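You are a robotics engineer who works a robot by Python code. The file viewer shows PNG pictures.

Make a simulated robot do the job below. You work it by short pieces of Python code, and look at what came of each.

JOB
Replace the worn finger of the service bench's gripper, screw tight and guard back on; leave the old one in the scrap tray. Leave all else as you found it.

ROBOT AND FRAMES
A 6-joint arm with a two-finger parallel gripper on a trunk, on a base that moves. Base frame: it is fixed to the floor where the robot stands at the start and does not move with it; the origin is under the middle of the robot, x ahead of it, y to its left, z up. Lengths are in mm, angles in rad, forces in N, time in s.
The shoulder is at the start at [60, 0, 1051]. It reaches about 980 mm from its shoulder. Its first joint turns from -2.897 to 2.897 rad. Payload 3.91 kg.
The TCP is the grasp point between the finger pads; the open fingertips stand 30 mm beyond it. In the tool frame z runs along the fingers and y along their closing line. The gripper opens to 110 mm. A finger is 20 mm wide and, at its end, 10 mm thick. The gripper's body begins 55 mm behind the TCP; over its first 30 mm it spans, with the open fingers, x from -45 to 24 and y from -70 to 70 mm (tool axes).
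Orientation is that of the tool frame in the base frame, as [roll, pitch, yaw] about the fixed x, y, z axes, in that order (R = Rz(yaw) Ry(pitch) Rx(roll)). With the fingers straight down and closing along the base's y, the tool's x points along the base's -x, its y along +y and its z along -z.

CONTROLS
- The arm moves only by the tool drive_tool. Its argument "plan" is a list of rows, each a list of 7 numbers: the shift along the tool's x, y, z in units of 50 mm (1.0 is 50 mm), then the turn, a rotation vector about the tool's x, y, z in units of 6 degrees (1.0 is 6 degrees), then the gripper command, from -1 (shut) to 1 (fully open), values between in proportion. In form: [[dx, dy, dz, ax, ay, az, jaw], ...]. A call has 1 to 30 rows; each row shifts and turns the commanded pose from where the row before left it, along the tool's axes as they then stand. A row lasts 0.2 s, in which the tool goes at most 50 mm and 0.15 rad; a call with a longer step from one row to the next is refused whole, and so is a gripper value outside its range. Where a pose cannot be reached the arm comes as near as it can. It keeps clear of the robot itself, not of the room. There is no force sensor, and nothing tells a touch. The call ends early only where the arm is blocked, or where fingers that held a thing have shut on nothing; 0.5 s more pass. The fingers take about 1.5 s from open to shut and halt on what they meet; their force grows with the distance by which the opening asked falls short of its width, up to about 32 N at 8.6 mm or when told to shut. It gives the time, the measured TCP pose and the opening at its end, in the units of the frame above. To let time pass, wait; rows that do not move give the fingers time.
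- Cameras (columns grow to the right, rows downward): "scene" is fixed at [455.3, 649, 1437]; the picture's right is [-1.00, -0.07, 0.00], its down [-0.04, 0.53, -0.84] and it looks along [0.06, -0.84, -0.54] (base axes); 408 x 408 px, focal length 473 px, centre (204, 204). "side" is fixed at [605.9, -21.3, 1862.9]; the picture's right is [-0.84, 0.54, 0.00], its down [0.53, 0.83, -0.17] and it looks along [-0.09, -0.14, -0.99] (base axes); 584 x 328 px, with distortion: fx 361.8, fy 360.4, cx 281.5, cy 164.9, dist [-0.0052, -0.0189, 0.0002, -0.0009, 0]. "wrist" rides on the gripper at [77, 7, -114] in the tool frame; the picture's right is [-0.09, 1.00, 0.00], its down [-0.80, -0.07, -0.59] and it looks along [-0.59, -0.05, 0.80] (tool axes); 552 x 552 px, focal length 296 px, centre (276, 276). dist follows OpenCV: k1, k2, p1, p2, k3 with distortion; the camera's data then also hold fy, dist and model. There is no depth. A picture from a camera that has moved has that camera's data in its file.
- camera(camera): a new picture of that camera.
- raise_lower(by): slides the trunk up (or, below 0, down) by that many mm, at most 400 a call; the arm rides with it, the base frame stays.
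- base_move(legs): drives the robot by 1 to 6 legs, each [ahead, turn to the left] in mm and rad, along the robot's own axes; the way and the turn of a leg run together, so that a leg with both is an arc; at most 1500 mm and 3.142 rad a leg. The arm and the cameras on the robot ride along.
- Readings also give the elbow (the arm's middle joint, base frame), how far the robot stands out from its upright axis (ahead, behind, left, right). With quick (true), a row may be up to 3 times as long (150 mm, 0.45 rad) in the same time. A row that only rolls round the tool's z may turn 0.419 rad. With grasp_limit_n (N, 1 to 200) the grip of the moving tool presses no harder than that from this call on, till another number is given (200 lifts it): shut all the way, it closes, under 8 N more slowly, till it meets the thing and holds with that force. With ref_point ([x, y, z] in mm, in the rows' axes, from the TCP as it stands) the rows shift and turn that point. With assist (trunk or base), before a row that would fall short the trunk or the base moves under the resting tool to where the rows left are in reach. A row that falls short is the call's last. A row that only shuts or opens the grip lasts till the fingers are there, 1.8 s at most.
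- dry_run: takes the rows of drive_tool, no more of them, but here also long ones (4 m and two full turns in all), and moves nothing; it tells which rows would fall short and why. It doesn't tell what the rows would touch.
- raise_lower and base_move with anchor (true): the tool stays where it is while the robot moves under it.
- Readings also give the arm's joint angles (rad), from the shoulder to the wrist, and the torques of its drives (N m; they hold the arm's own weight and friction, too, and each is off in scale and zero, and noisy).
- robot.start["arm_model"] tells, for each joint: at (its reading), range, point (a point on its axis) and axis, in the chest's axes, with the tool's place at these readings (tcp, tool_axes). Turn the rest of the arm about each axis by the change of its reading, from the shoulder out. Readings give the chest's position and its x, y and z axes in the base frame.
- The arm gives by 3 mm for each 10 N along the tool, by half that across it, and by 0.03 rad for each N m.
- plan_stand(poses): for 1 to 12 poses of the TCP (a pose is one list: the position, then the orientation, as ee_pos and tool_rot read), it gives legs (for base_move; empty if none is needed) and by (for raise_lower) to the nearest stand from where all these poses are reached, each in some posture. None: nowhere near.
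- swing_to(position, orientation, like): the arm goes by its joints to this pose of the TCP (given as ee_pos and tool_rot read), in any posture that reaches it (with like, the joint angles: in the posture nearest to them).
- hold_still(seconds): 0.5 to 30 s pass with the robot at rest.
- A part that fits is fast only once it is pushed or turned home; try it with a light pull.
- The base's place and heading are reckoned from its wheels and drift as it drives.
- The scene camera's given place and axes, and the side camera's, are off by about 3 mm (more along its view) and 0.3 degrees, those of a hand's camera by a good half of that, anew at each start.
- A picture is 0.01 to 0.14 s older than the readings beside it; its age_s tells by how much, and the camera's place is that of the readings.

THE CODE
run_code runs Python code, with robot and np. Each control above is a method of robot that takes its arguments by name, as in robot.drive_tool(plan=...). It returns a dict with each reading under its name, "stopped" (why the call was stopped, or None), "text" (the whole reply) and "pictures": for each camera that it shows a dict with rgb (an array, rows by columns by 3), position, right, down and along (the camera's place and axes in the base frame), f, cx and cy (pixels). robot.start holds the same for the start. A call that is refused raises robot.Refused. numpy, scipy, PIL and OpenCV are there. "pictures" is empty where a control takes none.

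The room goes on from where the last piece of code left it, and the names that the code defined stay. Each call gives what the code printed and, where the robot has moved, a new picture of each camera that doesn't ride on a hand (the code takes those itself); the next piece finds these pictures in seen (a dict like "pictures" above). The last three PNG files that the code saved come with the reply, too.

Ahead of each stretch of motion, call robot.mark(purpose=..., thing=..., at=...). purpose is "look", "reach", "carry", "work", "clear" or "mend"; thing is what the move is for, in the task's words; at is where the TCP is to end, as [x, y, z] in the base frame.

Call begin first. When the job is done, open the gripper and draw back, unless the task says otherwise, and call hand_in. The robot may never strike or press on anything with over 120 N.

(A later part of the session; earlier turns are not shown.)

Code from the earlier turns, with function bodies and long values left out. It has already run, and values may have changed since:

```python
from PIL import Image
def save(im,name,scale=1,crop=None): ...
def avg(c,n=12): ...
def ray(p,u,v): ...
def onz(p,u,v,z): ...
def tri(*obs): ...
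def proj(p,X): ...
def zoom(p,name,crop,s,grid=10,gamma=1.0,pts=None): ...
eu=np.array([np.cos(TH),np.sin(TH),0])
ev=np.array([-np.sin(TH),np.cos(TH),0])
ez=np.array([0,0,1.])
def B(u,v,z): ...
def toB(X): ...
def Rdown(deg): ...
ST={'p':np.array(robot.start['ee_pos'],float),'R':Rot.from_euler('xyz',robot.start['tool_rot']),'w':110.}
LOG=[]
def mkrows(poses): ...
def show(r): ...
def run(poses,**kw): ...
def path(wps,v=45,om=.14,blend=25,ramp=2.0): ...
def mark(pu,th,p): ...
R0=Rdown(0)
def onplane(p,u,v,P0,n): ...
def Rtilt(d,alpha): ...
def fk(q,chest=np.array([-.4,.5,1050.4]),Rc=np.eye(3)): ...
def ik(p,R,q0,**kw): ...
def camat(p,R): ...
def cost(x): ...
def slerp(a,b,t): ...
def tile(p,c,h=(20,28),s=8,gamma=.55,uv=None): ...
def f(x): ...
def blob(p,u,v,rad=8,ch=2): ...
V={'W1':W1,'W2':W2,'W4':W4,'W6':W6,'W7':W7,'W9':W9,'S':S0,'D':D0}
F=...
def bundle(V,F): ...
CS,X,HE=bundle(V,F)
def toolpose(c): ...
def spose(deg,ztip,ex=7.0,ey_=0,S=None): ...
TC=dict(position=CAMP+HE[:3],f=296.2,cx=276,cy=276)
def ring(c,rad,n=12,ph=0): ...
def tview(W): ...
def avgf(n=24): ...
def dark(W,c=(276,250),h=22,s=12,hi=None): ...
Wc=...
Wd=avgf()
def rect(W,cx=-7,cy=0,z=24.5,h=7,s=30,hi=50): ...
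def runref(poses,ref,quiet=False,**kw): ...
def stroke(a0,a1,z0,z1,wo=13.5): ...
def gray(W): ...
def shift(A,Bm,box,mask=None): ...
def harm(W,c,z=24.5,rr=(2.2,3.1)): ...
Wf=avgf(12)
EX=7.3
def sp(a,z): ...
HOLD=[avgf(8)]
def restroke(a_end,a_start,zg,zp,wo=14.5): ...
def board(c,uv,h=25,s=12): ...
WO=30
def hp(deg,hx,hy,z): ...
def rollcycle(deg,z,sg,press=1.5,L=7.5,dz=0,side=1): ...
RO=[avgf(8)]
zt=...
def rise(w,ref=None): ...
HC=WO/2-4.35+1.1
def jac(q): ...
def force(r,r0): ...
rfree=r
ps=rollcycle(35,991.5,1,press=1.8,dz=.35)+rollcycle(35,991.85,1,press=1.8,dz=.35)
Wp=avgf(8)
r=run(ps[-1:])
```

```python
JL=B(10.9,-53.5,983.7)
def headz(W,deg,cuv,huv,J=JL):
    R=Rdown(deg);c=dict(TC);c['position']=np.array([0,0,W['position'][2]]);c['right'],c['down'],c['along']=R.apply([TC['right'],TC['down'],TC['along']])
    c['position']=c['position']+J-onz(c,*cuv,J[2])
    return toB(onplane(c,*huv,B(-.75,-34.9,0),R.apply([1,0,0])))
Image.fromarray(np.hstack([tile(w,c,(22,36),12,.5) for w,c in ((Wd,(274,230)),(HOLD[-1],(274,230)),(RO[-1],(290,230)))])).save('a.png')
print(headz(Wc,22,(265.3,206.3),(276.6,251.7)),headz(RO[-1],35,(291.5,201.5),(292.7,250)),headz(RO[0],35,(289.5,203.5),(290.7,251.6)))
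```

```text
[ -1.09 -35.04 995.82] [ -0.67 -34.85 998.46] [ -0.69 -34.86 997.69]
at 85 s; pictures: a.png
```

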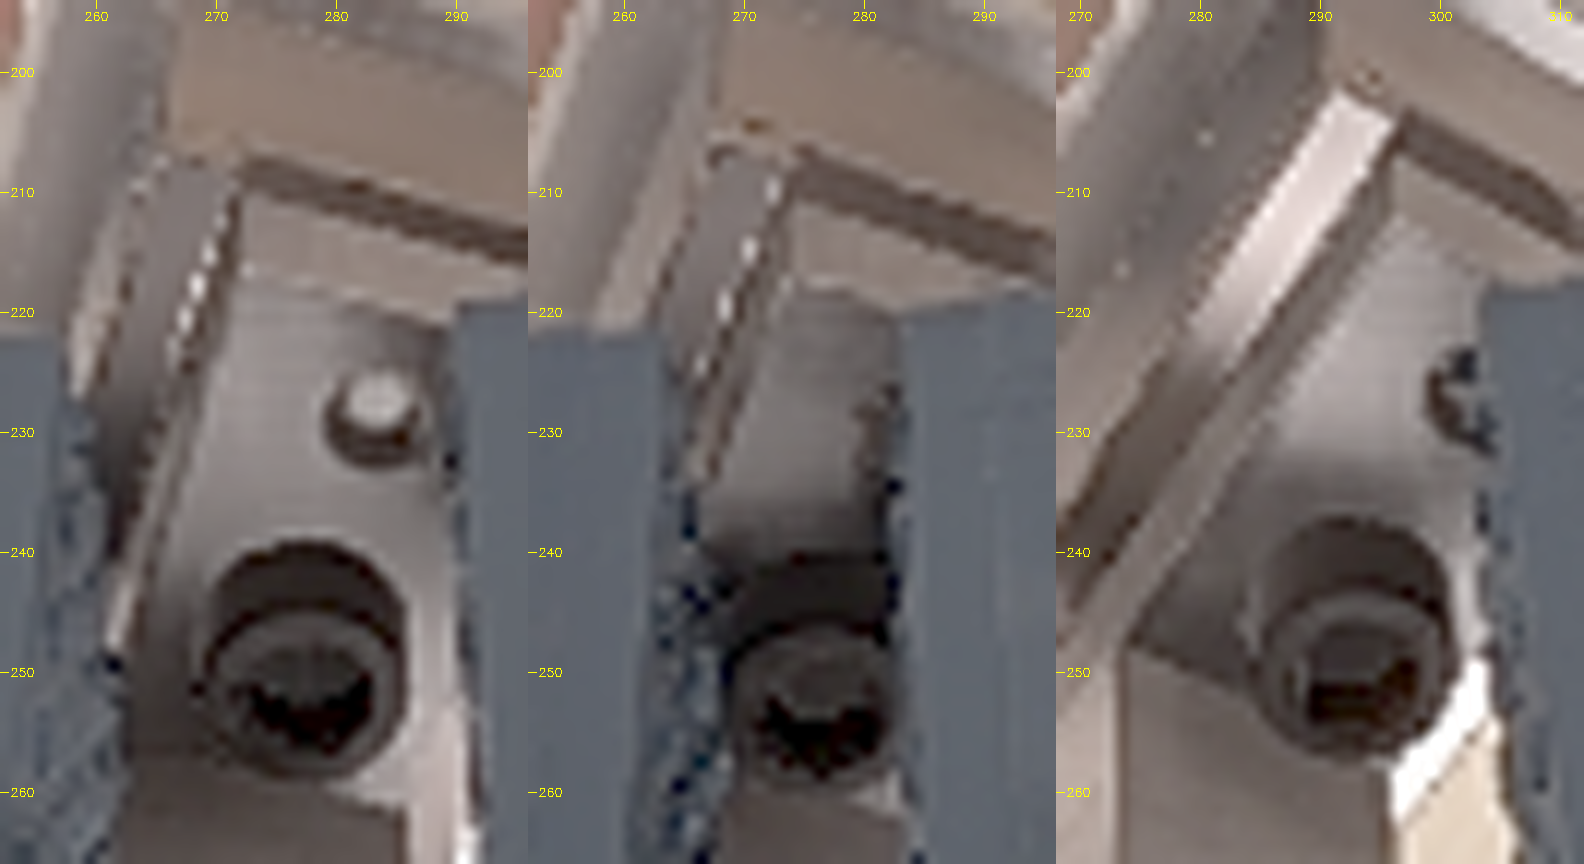

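```python
ps=[(*spose(28,991.5,EX,-4),26),(*sp(20,991.2),20),(*sp(12,991),15),(*sp(4,991),15),(*sp(-4,991),15),(*sp(-12,991),15),(*sp(-12,991),0),(*sp(-6,992),0),(*sp(0,993.8),0)]
r=run(ps);print(force(r,LOG[-2]))
Wg=avgf(8)
Image.fromarray(np.hstack([tile(w,(276,240),(32,50),9,.5) for w in (Wf,Wg)])).save('a.png')
print(shift(Wf,Wg,(245,185,305,214)),shift(Wf,Wg,(270,240,282,263)))
```

```text
t 88.5 stopped None uvz [  -0.03  -41.78 1021.9 ] cmd [  -0.75  -42.5  1023.8 ] roterr deg [-0.26 -0.11 -0.01] w 8.3
   q [0.356, 0.457, 0.0, 1.677, 0.002, 1.011, -1.71] tau [-0.48, -22.75, 0.25, -11.93, 0.14, -0.44, -0.01]
[2.4 0.1 7.6]
[ 0.01 -1.07] [-0.11  0.73]
at 88 s; pictures: scene, side, a.png
```

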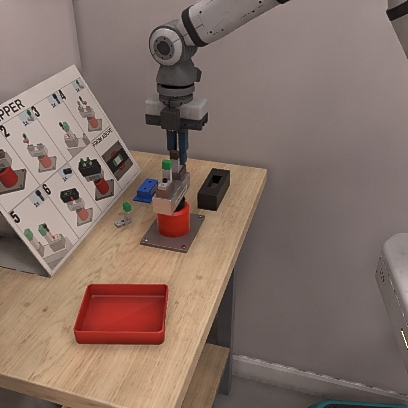

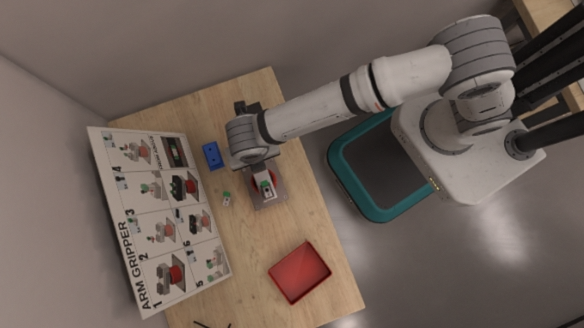

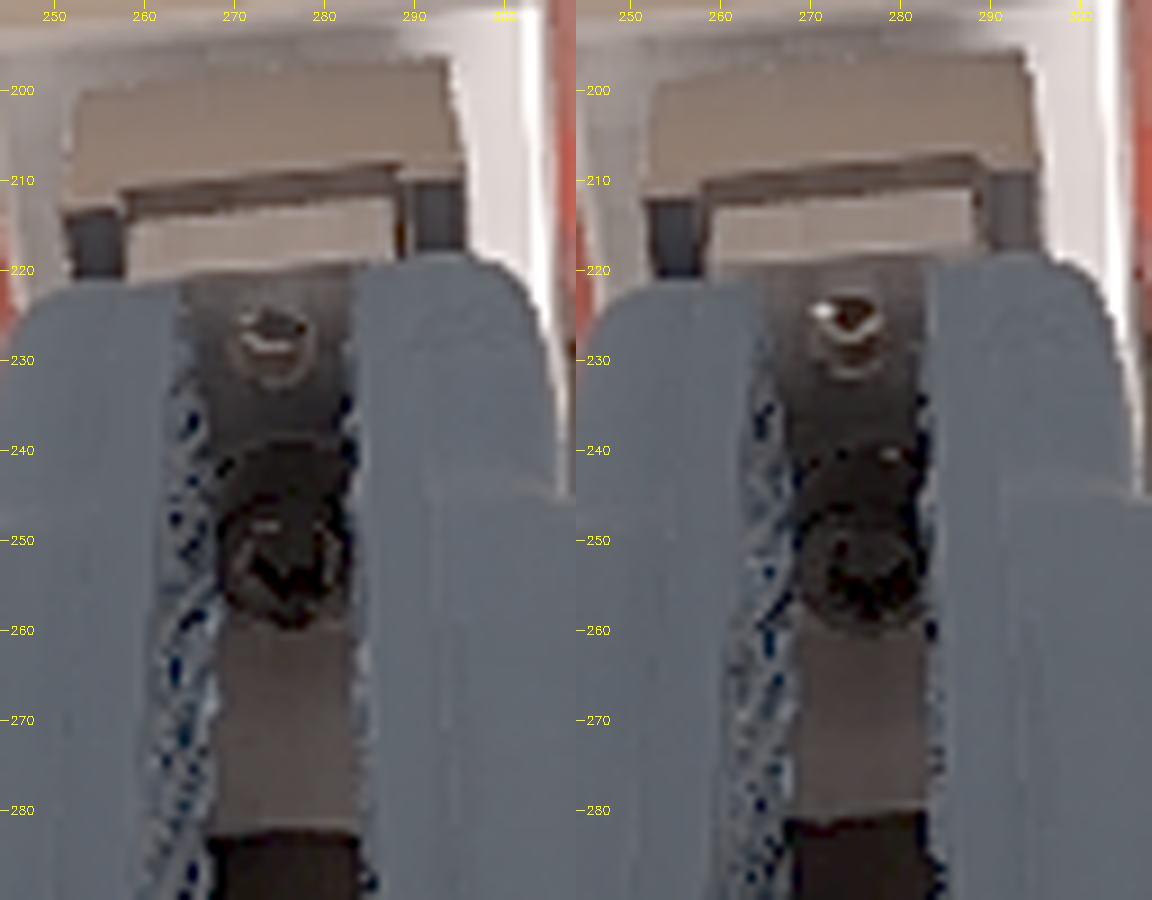

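```python
def rollcycle(deg,z,sg,press=2.6,L=7.8,dz=0,side=1):
    a=sg*L;pr=side*(HC+press);fr=side*(HC-4.2)
    return [hp(deg,-.4*a,fr,z),hp(deg,.7*a,fr,z),hp(deg,a,fr+side*1.5,z),hp(deg,a,pr,z),hp(deg,a*.7,pr,z+dz*.1),hp(deg,0,pr,z+dz*.5),hp(deg,-a*.8,pr,z+dz*.9),hp(deg,-a*1.1,pr,z+dz),hp(deg,-a*1.1,side*(HC-.5),z+dz),hp(deg,-a,fr,z+dz)]
r=run([(ST['p'],ST['R'],15),(*sp(8,992),17),(*sp(16,992),20),(*spose(24,992,EX,-2),25),(*spose(30,992,EX,-5),30),hp(35,-7.8,HC-4.2,992)])
RO.append(avgf(8));print(rise(RO[-1]));zt=992.
for k in range(2):
    ps=[]
    for i in range(2): ps+=rollcycle(35,zt,1,dz=.4);zt+=.3
    r=run(ps);RO.append(avgf(8));print(rise(RO[-1]))
Image.fromarray(np.hstack([tile(w,(290,240),(30,48),9,.5) for w in RO[-3:]])).save('a.png')
```

```text
t 90.6 stopped None uvz [   9.9   -38.06 1024.  ] cmd [   9.91  -37.26 1022.  ] roterr deg [-0.03  0.06 -0.08] w 30.4
   q [0.342, 0.476, 0.0, 1.644, 0.0, 1.023, -2.311] tau [-0.3, -19.59, 0.19, -8.16, 0.02, 0.02, 0.03]
(array([-1.17, -0.99]), array([-1.3 , -0.13]), np.float64(0.9))
t 94.9 stopped None uvz [  11.37  -37.74 1022.5 ] cmd [   9.91  -37.26 1022.7 ] roterr deg [ 0.09  0.06 -0.08] w 30.4
   q [0.344, 0.478, 0.0, 1.641, 0.0, 1.025, -2.309] tau [0.11, -19.6, 0.18, -8.2, 0.08, -0.07, -0.03]
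(array([-1.26,  0.61]), array([-1.18,  1.54]), np.float64(0.98))
t 99.3 stopped None uvz [   9.88  -37.04 1024.7 ] cmd [   9.91  -37.26 1023.3 ] roterr deg [ 0.09  0.06 -0.08] w 30.4
   q [0.342, 0.476, 0.0, 1.637, 0.0, 1.028, -2.307] tau [0.2, -19.46, 0.26, -8.19, 0.09, -0.09, -0.02]
(array([-0.09, -1.94]), array([-0.69, -1.03]), np.float64(0.95))
at 99 s; pictures: scene, side, a.png
```

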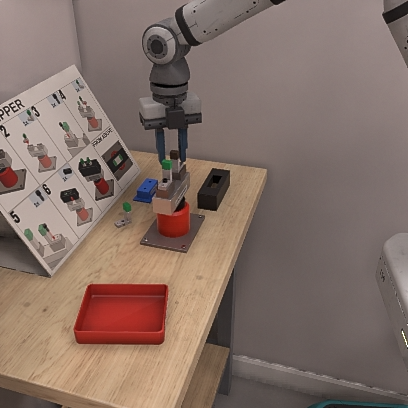

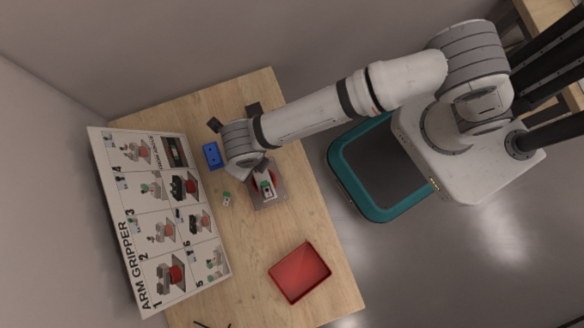

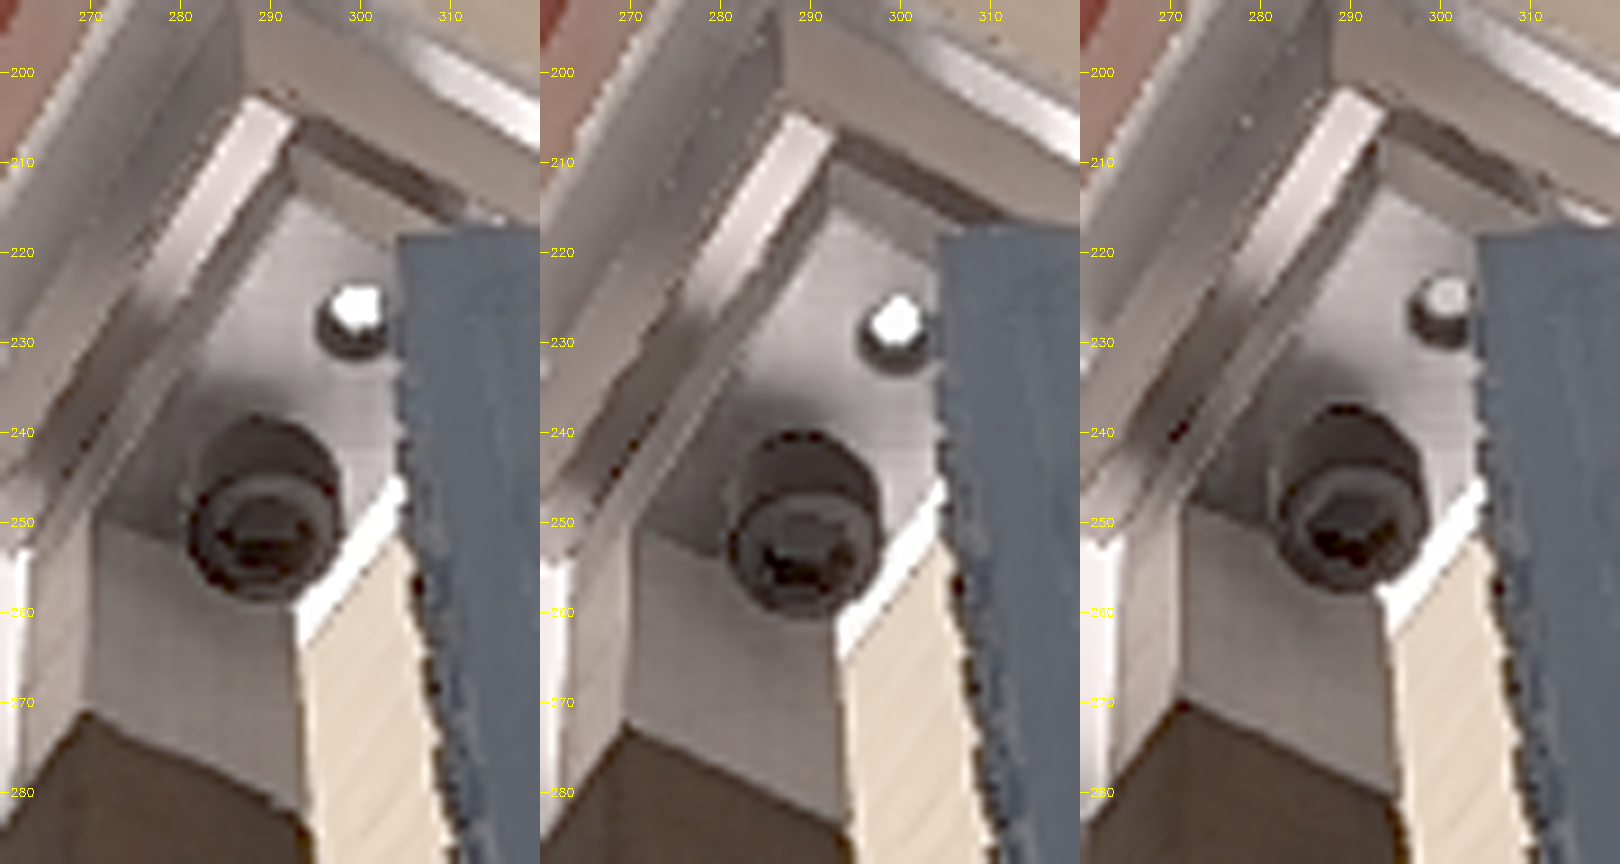

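```python
rfree=r
ps=[(*spose(28,992.5,EX,-4),26),(*sp(20,992),20),(*sp(12,991.5),15),(*sp(4,991),15),(*sp(-4,991),15),(*sp(-12,991),15),(*sp(-12,991),0),(*sp(-6,992),0),(*sp(0,994.5),0)]
r=run(ps);print(force(r,rfree))
Wh=avgf(8)
Image.fromarray(np.hstack([tile(w,(276,240),(32,50),9,.5) for w in (Wg,Wh)])).save('a.png')
print(shift(Wg,Wh,(245,185,305,214)),shift(Wg,Wh,(270,240,282,263)))
```

```text
t 102.0 stopped None uvz [  -1.11  -42.94 1023.4 ] cmd [  -0.75  -42.5  1024.5 ] roterr deg [ 0.03 -0.06 -0.3 ] w 8.6
   q [0.354, 0.45, 0.0, 1.679, 0.0, 1.011, -1.716] tau [0.12, -18.54, 0.11, -8.85, 0.05, 0.01, -0.03]
[ 0.3 -0.1  0.5]
[-1.14 -2.46] [0.11 0.65]
at 102 s; pictures: scene, side, a.png
```

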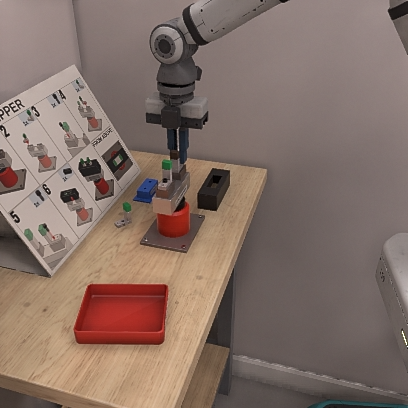

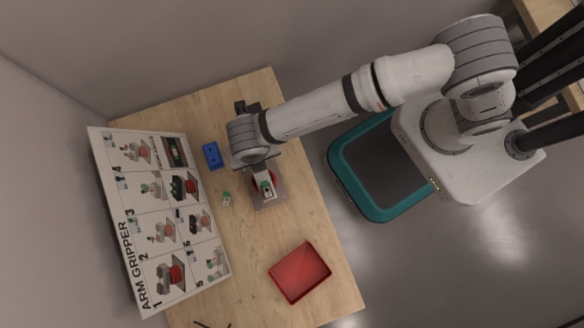

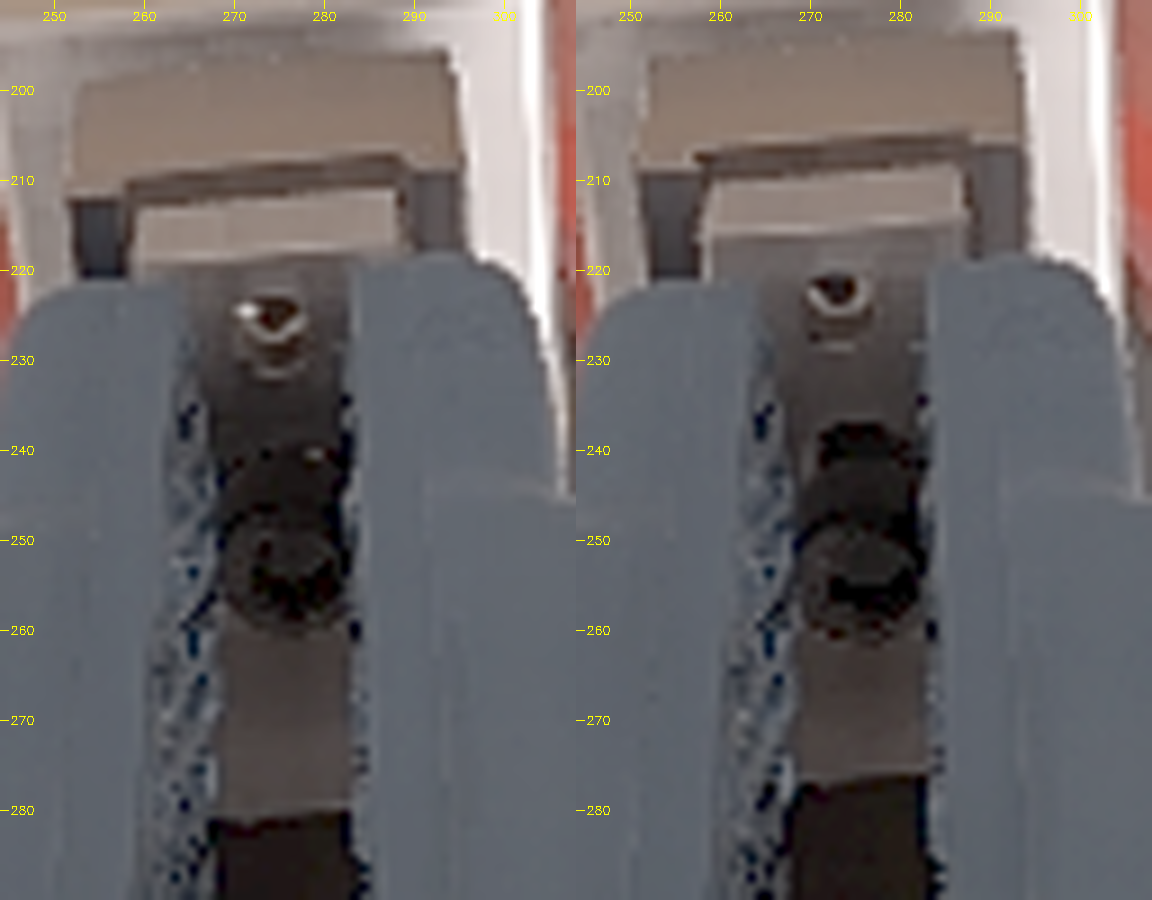

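```python
H1=X['H1'];T=spose(0,901,7.5,S=H1)[0]
mark('carry','screw of the worn finger',spose(0,876,7.5,S=H1)[0])
ps=[(*sp(0,z),0) for z in (997,1001,1006,1012)]
p_sv=dict(ST);ST['p']=ps[-1][0]
ps+=path([(B(3,-52,1056),R0,0),(B(105,-116,1030),R0,0),(T,R0,0)],v=35,blend=45);ST.update(p_sv)
for p_,_,_ in ps: print(toB(p_))
r=run(ps)
W11=avgf(8)
zoom(W11,'a.png',(0,0,552,400),2,grid=50,gamma=.7)
zoom(tview(W11),'b.png',(235,150,315,280),9,gamma=.5,pts=ring([-7.5,0,23.8],4.65)+ring([-7.5,0,56.3],3.3))
print(toB(W11['position']))
```

```text
[  -0.75  -42.5  1027.  ]
[  -0.75  -42.5  1031.  ]
[  -0.75  -42.5  1036.  ]
[  -0.75  -42.5  1042.  ]
[   0.98  -46.88 1048.45]
[  18.26  -61.17 1051.26]
[  44.66  -78.14 1045.38]
[  71.1   -94.73 1038.55]
[  94.57 -109.26 1023.3 ]
[ 106.04 -115.91  994.79]
[ 107.82 -116.37  962.92]
[ 108.83 -116.5   938.98]
[ 109.17 -116.55  931.  ]
t 105.2 stopped None uvz [ 109.25 -115.02  931.7 ] cmd [ 109.17 -116.55  931.  ] roterr deg [ 0.09 -0.   -0.24] w 8.6
   q [0.442, 0.845, 0.0, 1.246, 0.0, 1.049, -1.799] tau [-0.44, -25.39, 0.17, -8.43, -0.02, -0.04, 0.01]
[ 103.52 -192.36 1044.4 ]
at 105 s; pictures: scene, side, a.png, b.png
```

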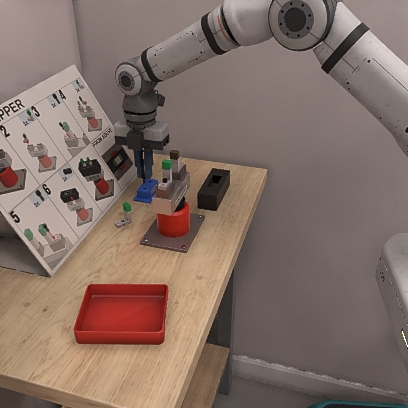

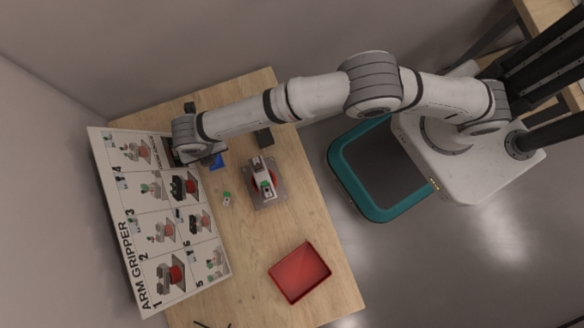

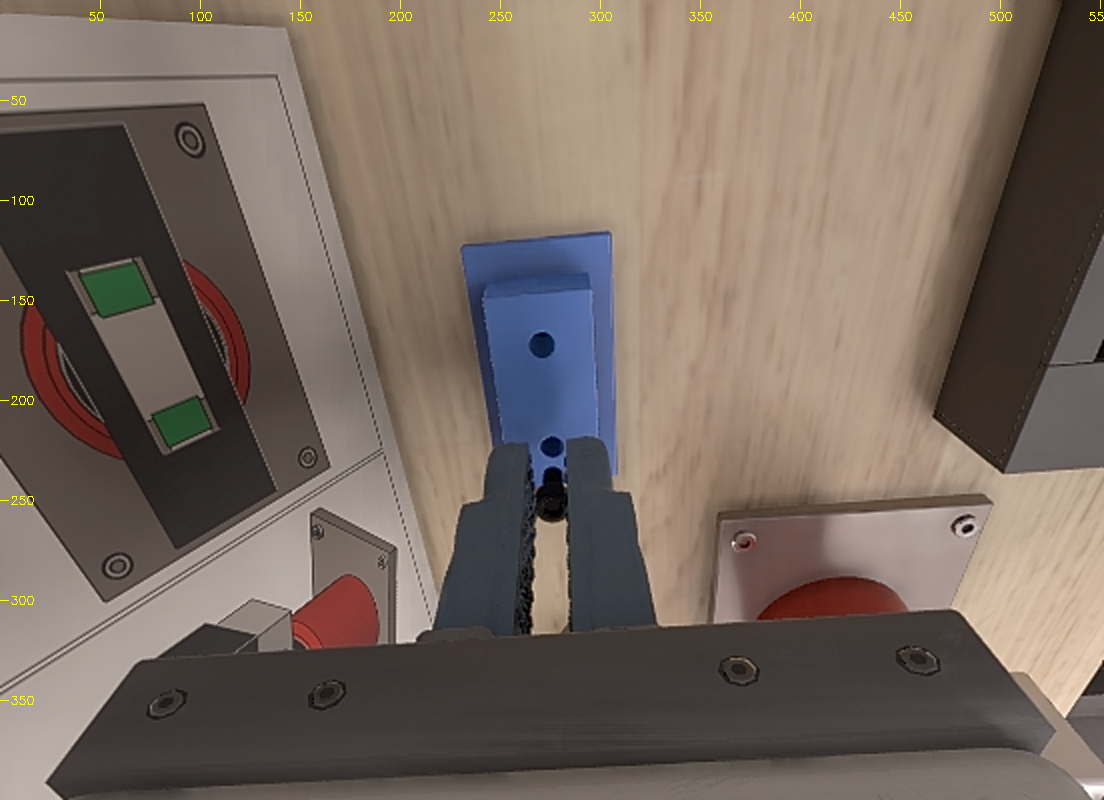

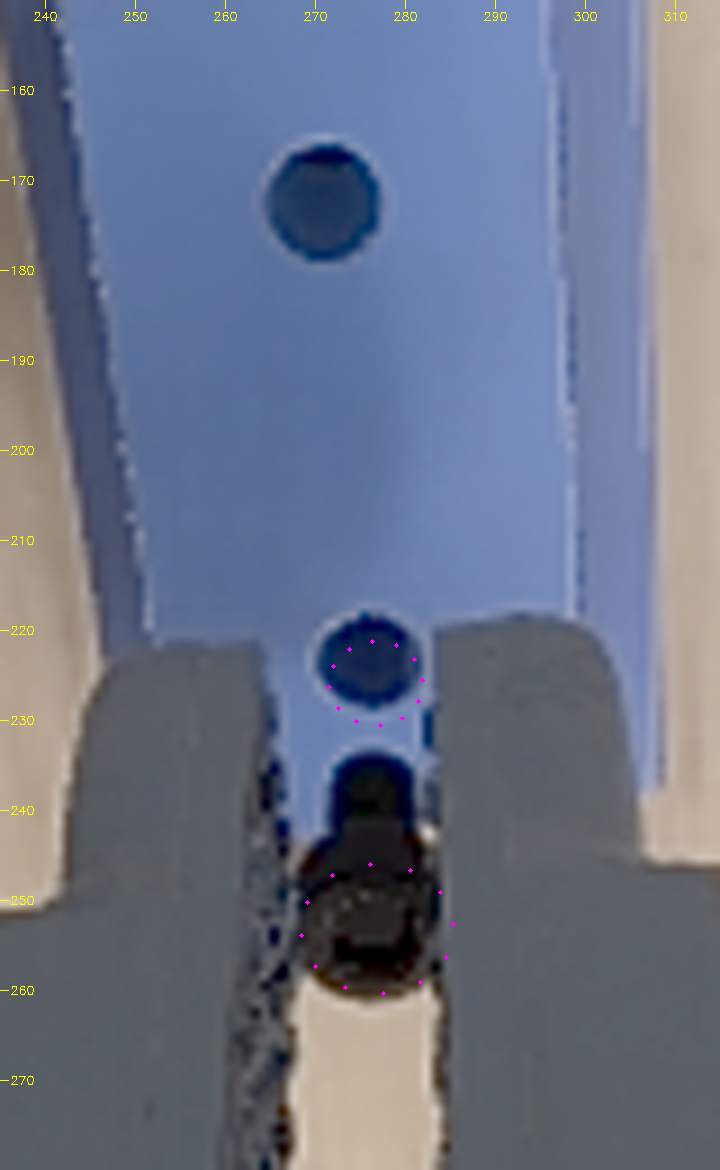

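```python
V['W11']=W11
F['H1']['W11']=(276.05,223.4);F['H2']['W11']=blob(W11,271,172.5,10)
Image.fromarray(np.hstack([tile(W11,c,(18,18),12,.8) for c in ((372,270),(482,262))])).save('a.png')
F['A']['W11']=(371.8,270.7);F['B']['W11']=(482.3,262.7)
CS,X,HE2=bundle(V,F)
p_,R_=toolpose(CS['W11']);print(toB(p_),np.degrees((R0.inv()*R_).as_rotvec()),'hole in tool',R_.inv().apply(X['H1']-p_))
print('tip',[onz(TC,276.3,237.3,z) for z in (41.5,43.5)],'head',onz(TC,276.4,253.7,23.8))
```

```text
cost 16.37919336534914 89 he [1.45 0.49 0.31 0.12 0.   0.02]
A [ 40.92 -56.29 860.12] [0.89 0.87 1.3 ]
B [-41.44 -56.28 859.18] [0.84 0.85 1.38]
C [-41.44  55.61 860.21] [0.91 1.02 1.45]
Dd [ 40.54  55.88 860.21] [0.98 0.97 1.25]
H1 [ 109.83 -109.07  874.15] [0.91 0.88 1.2 ]
H2 [ 109.99 -140.99  874.14] [0.92 0.87 1.22]
K [133.3  -28.55 850.84] [1.13 0.95 1.52]
g1 [ 21.95 -61.43 999.89] [0.83 0.71 2.52]
g2 [-22.6  -61.42 999.93] [0.61 0.71 1.4 ]
g3 [-22.62  60.96 999.6 ] [0.72 1.03 1.23]
g4 [ 21.87  61.05 999.82] [0.78 0.98 1.18]
sphole [112.26   6.66 858.34] [1.05 1.54 1.69]
dowel [ -0.36 -46.39 988.64] [0.68 1.15 2.42]
head [ -0.38 -34.92 994.48] [0.68 1.22 2.25]
fl [  7.18 -51.69 988.66] [0.72 1.1  2.47]
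fr [ -8.37 -51.55 988.41] [0.62 0.81 1.33]
up [ -8.3  -26.49 989.14] [0.67 1.33 2.32]
jr [-12.18 -53.38 983.37] [0.62 0.81 1.34]
jf [-12.12 -17.15 982.75] [0.73 0.91 1.26]
[ 109.41 -114.93  930.8 ] [ 0.1  -0.04 -0.24] hole in tool [-5.82 -0.35 56.65]
tip [array([-7.37, -0.33, 41.5 ]), array([-8.48, -0.42, 43.5 ])] head [-7.71 -0.31 23.8 ]
at 105 s; pictures: a.png
```

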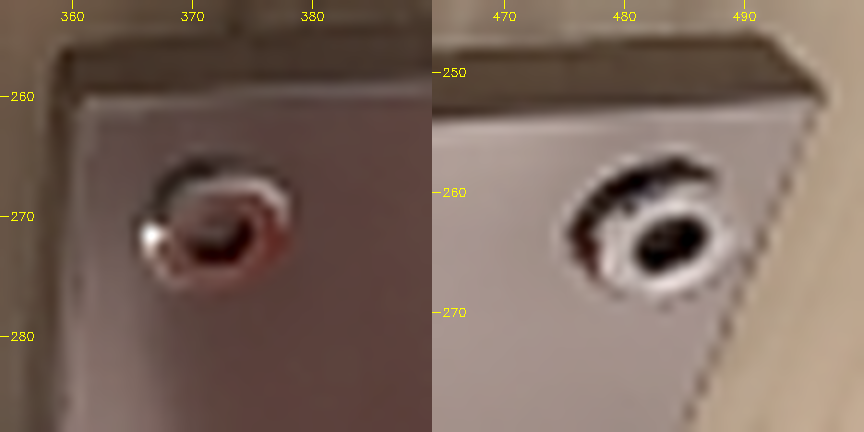

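```python
rfree=r
def rel(d,w=None,R=None): return (ST['p']+ST['R'].apply(d),ST['R'] if R is None else R,ST['w'] if w is None else w)
r=run([rel([1.3,0,4]),rel([1.9,0,9]),rel([1.9,0,12.5])])
W12=avgf(8)
zoom(tview(W12),'b.png',(235,160,315,280),9,gamma=.5,pts=ring([-7.7,-.35,44.1],3.5))
h2=blob(W12,271,184,10);print(h2,onz(TC,*h2,44.1)-[31.9,0,0],toB(W12['position']))
```

```text
t 106.0 stopped None uvz [ 109.59 -117.51  918.7 ] cmd [ 109.17 -118.45  918.5 ] roterr deg [ 0.09 -0.   -0.24] w 8.6
   q [0.445, 0.862, 0.0, 1.25, 0.0, 1.028, -1.803] tau [-0.25, -25.23, 0.23, -8.85, 0.01, 0.0, 0.01]
(np.float64(272.17), np.float64(184.7)) [-8.43  0.16 44.1 ] [ 102.97 -194.53 1033.1 ]
at 106 s; pictures: scene, side, b.png
```

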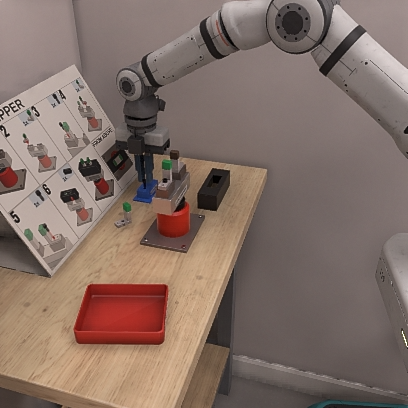

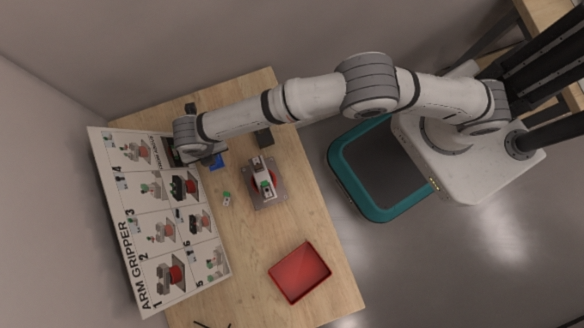

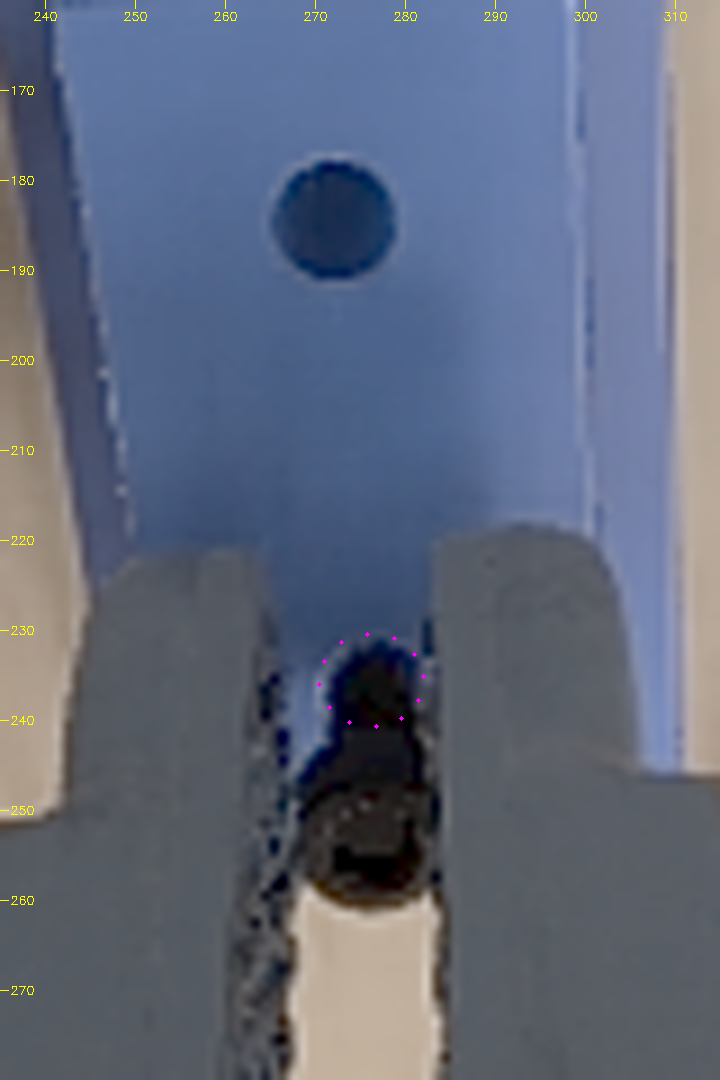

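```python
rfree=r
r=run([rel([-.3,.4,1.5]),rel([-.3,.4,4]),rel([-.3,.4,7.5]),rel([-.3,.4,11]),rel([-.3,.4,12.8])]);print(force(r,rfree))
W13=avgf(8);PARK=dict(ST)
zoom(tview(W13),'b.png',(235,160,315,280),9,gamma=.5,pts=ring([-7.7,-.35,23.8],4.65))
h2=blob(W13,271,195,10);print(h2,onz(TC,*h2,31.3)-[31.9,0,0],toB(W13['position']))
```

```text
t 107.2 stopped None uvz [ 109.46 -116.    905.6 ] cmd [ 108.77 -118.15  905.7 ] roterr deg [ 0.09 -0.   -0.24] w 8.6
   q [0.443, 0.876, 0.0, 1.26, 0.0, 1.005, -1.803] tau [-0.07, -25.61, 0.13, -8.17, 0.01, -0.06, -0.01]
[-0.3 -0.  -0.7]
(np.float64(270.19), np.float64(191.95)) [-7.55 -0.62 31.3 ] [ 102.24 -193.97 1019.3 ]
at 107 s; pictures: scene, side, b.png
```

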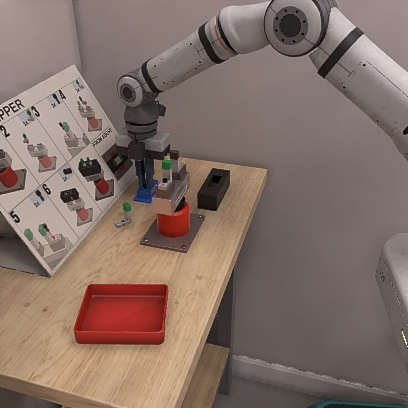

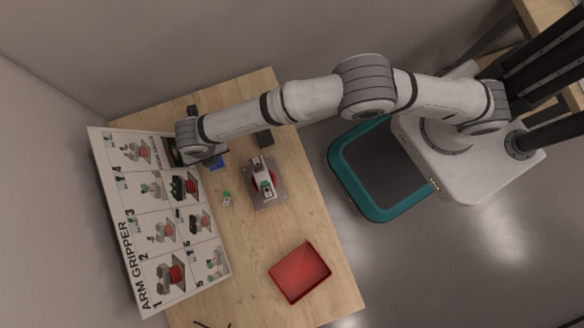

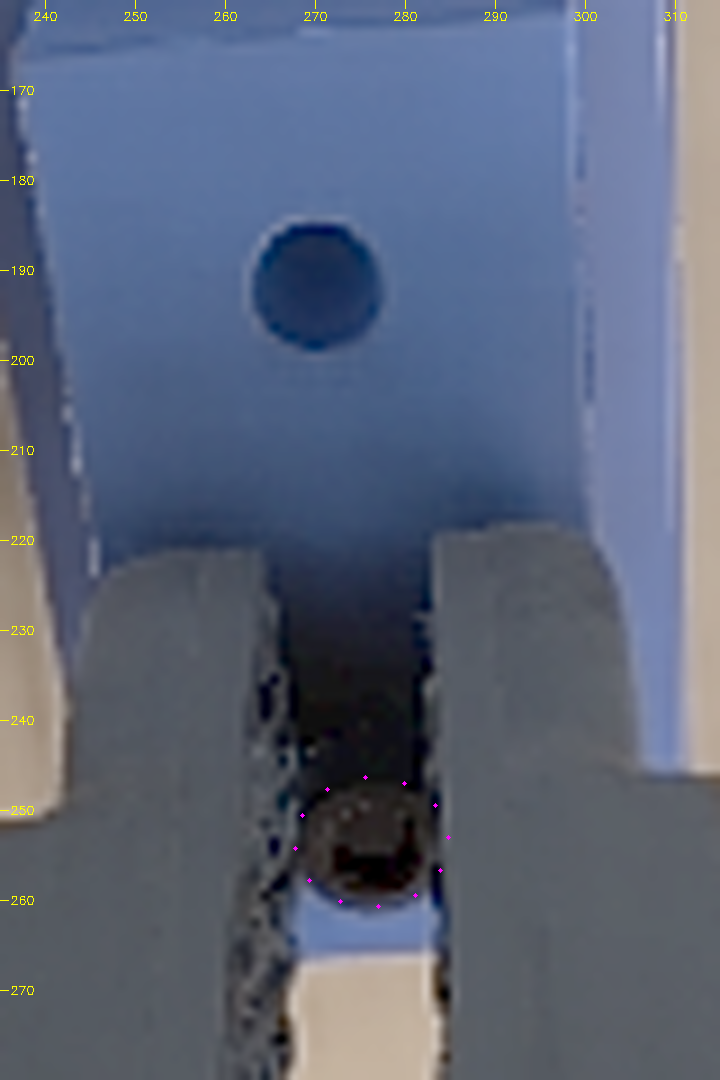

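```python
mark('clear','screw of the worn finger',ST['p']+ez*60)
r=run([rel([0,0,0],18)]);W14=avgf(8)
FP=B(-.7,-22.3,1032)
mark('reach','worn finger',FP)
ps=path([(ST['p']+ez*65,R0,24),(B(-.7,-75,1055),R0,34),(FP,R0,32)],v=35,blend=30,ramp=2.5)
for p_,_,_ in ps: print(toB(p_))
r=run(ps);rfree=r
W15=avgf(10)
zoom(W15,'a.png',(0,0,552,400),2,grid=50,gamma=.7)
zoom(tview(W15),'b.png',(225,160,325,300),8,gamma=.6,pts=[R0.inv().apply(x-FP) for x in (X['jr'],X['fl'],X['fr'],X['dowel'],B(7.3,-27.7,1027),B(-8.8,-27.7,1027),B(7.3,-17,1027),B(-8.8,-17,1027))])
Image.fromarray(np.hstack([tile(w,(276,230),(32,50),9,.5) for w in (W13,W14)])).save('c.png')
```

```text
t 108.0 stopped None uvz [ 109.56 -115.98  905.5 ] cmd [ 108.77 -118.15  905.7 ] roterr deg [ 0.09 -0.   -0.24] w 18.5
   q [0.443, 0.876, 0.0, 1.26, 0.0, 1.004, -1.801] tau [-0.17, -25.56, 0.22, -8.33, 0.05, 0.04, -0.02]
[ 108.77 -118.15  912.45]
[ 108.77 -118.15  932.68]
[ 104.69 -116.54  964.14]
[  84.52 -108.59  989.37]
[  59.02  -98.54 1009.01]
[  33.51  -88.49 1028.65]
[   8.47  -75.47 1046.56]
[  -0.7   -47.03 1042.79]
[  -0.7   -28.48 1034.7 ]
[  -0.7  -22.3 1032. ]
t 110.4 stopped None uvz [  -1.74  -21.88 1032.4 ] cmd [  -0.7  -22.3 1032. ] roterr deg [ 0.09 -0.11 -0.24] w 33.6
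   q [0.319, 0.436, 0.0, 1.681, 0.002, 1.023, -1.679] tau [-0.68, -18.02, 0.07, -8.72, 0.11, 0.03, 0.03]
at 110 s; pictures: scene, side, a.png, b.png, c.png
```

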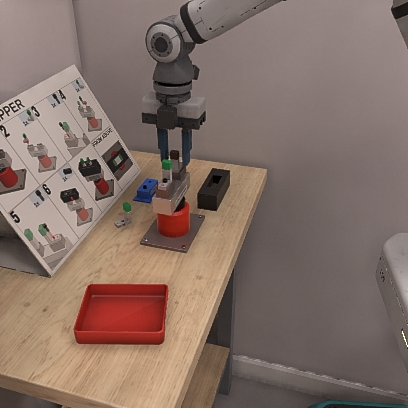

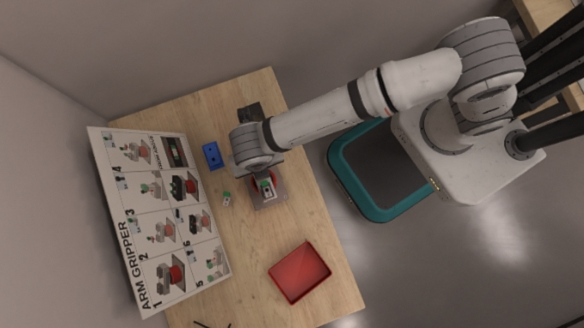

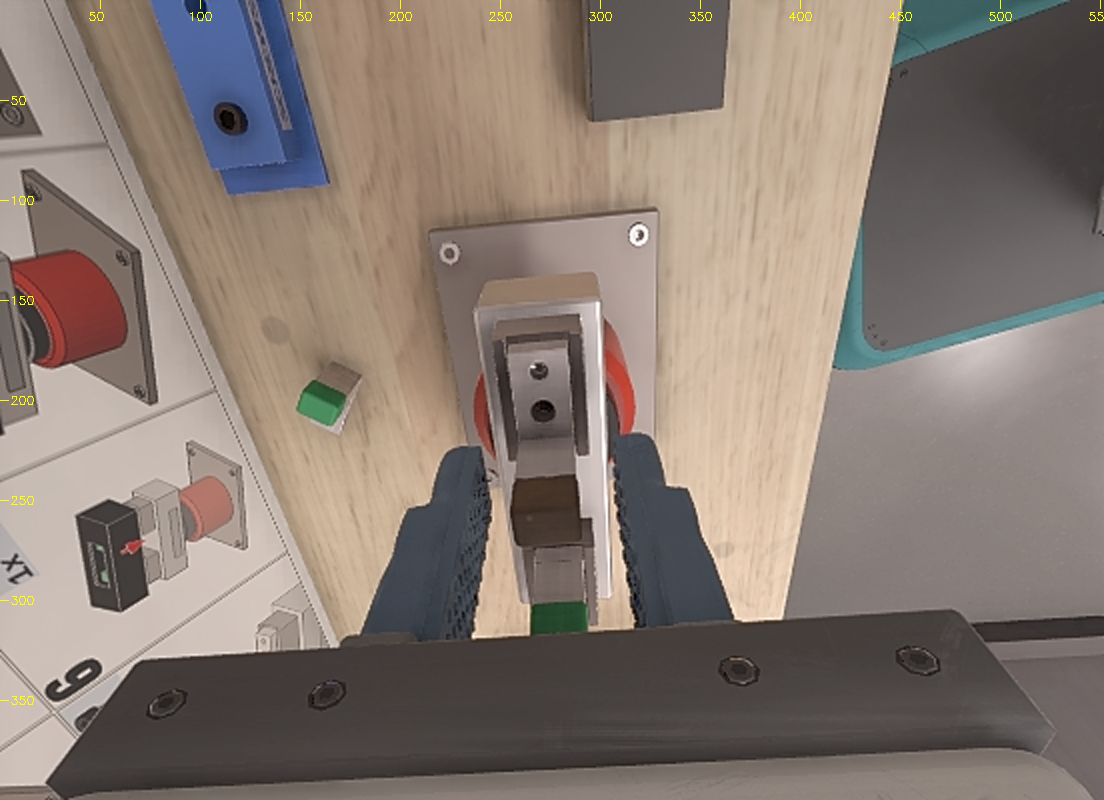

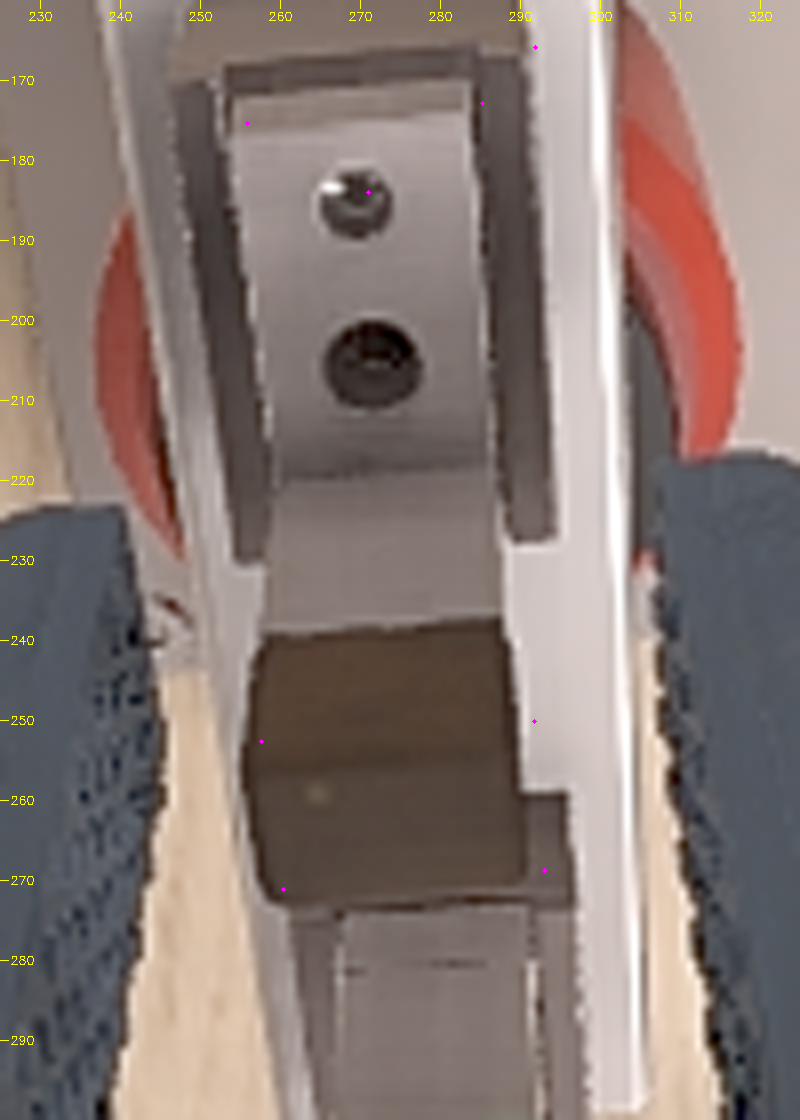

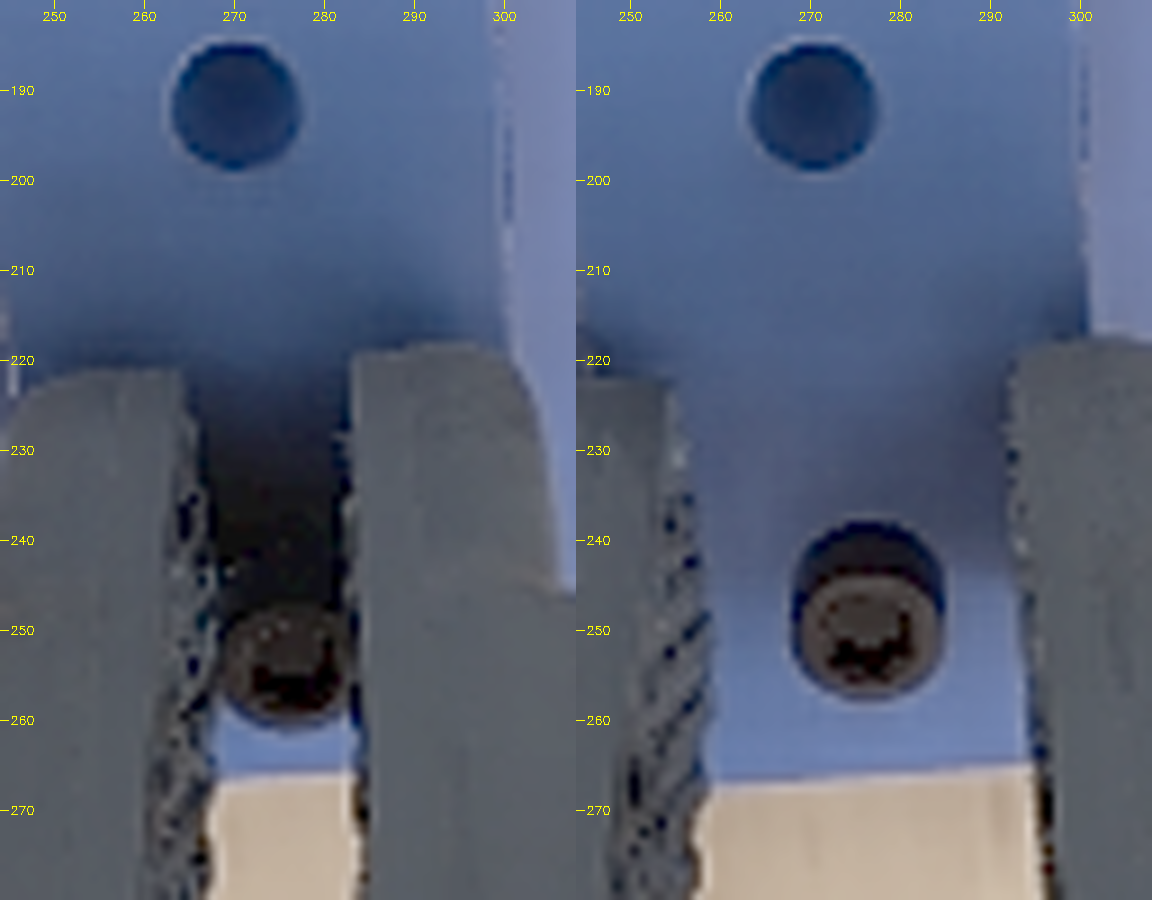

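```python
r=run([rel([0,-.8,0],22),rel([0,-.8,0],0)]);print(force(r,rfree))
W16=avgf(10);SEAT=dict(ST)
mark('work','worn finger',ST['p']+ez*22)
r=run([rel([0,0,-z]) for z in (1.5,4,7.5,12,17,22)]);print(force(r,rfree))
W17=avgf(10)
Image.fromarray(np.hstack([tile(w,(272,210),(42,75),7,.6) for w in (W16,W17)])).save('a.png')
zoom(avg('scene',6),'c.png',(150,115,205,205),10,gamma=.7)
```

```text
t 111.6 stopped None uvz [  -1.36  -21.29 1032.4 ] cmd [   0.1  -22.3 1032. ] roterr deg [ 0.09 -0.11 -0.24] w 16.0
   q [0.319, 0.44, 0.0, 1.676, 0.002, 1.025, -1.677] tau [-0.09, -18.12, 0.12, -8.67, 0.02, -0.02, -0.01]
[ 0.1 -0.6 -0.1]
t 113.1 stopped None uvz [  -0.02  -22.73 1055.1 ] cmd [   0.1  -22.3 1054. ] roterr deg [ 0.09 -0.11 -0.24] w 16.0
   q [0.319, 0.417, 0.0, 1.644, 0.002, 1.079, -1.677] tau [-0.11, -18.04, 0.26, -8.98, 0.02, 0.07, -0.01]
[-0.1 -0.6  0.5]
at 113 s; pictures: scene, side, a.png, c.png
```

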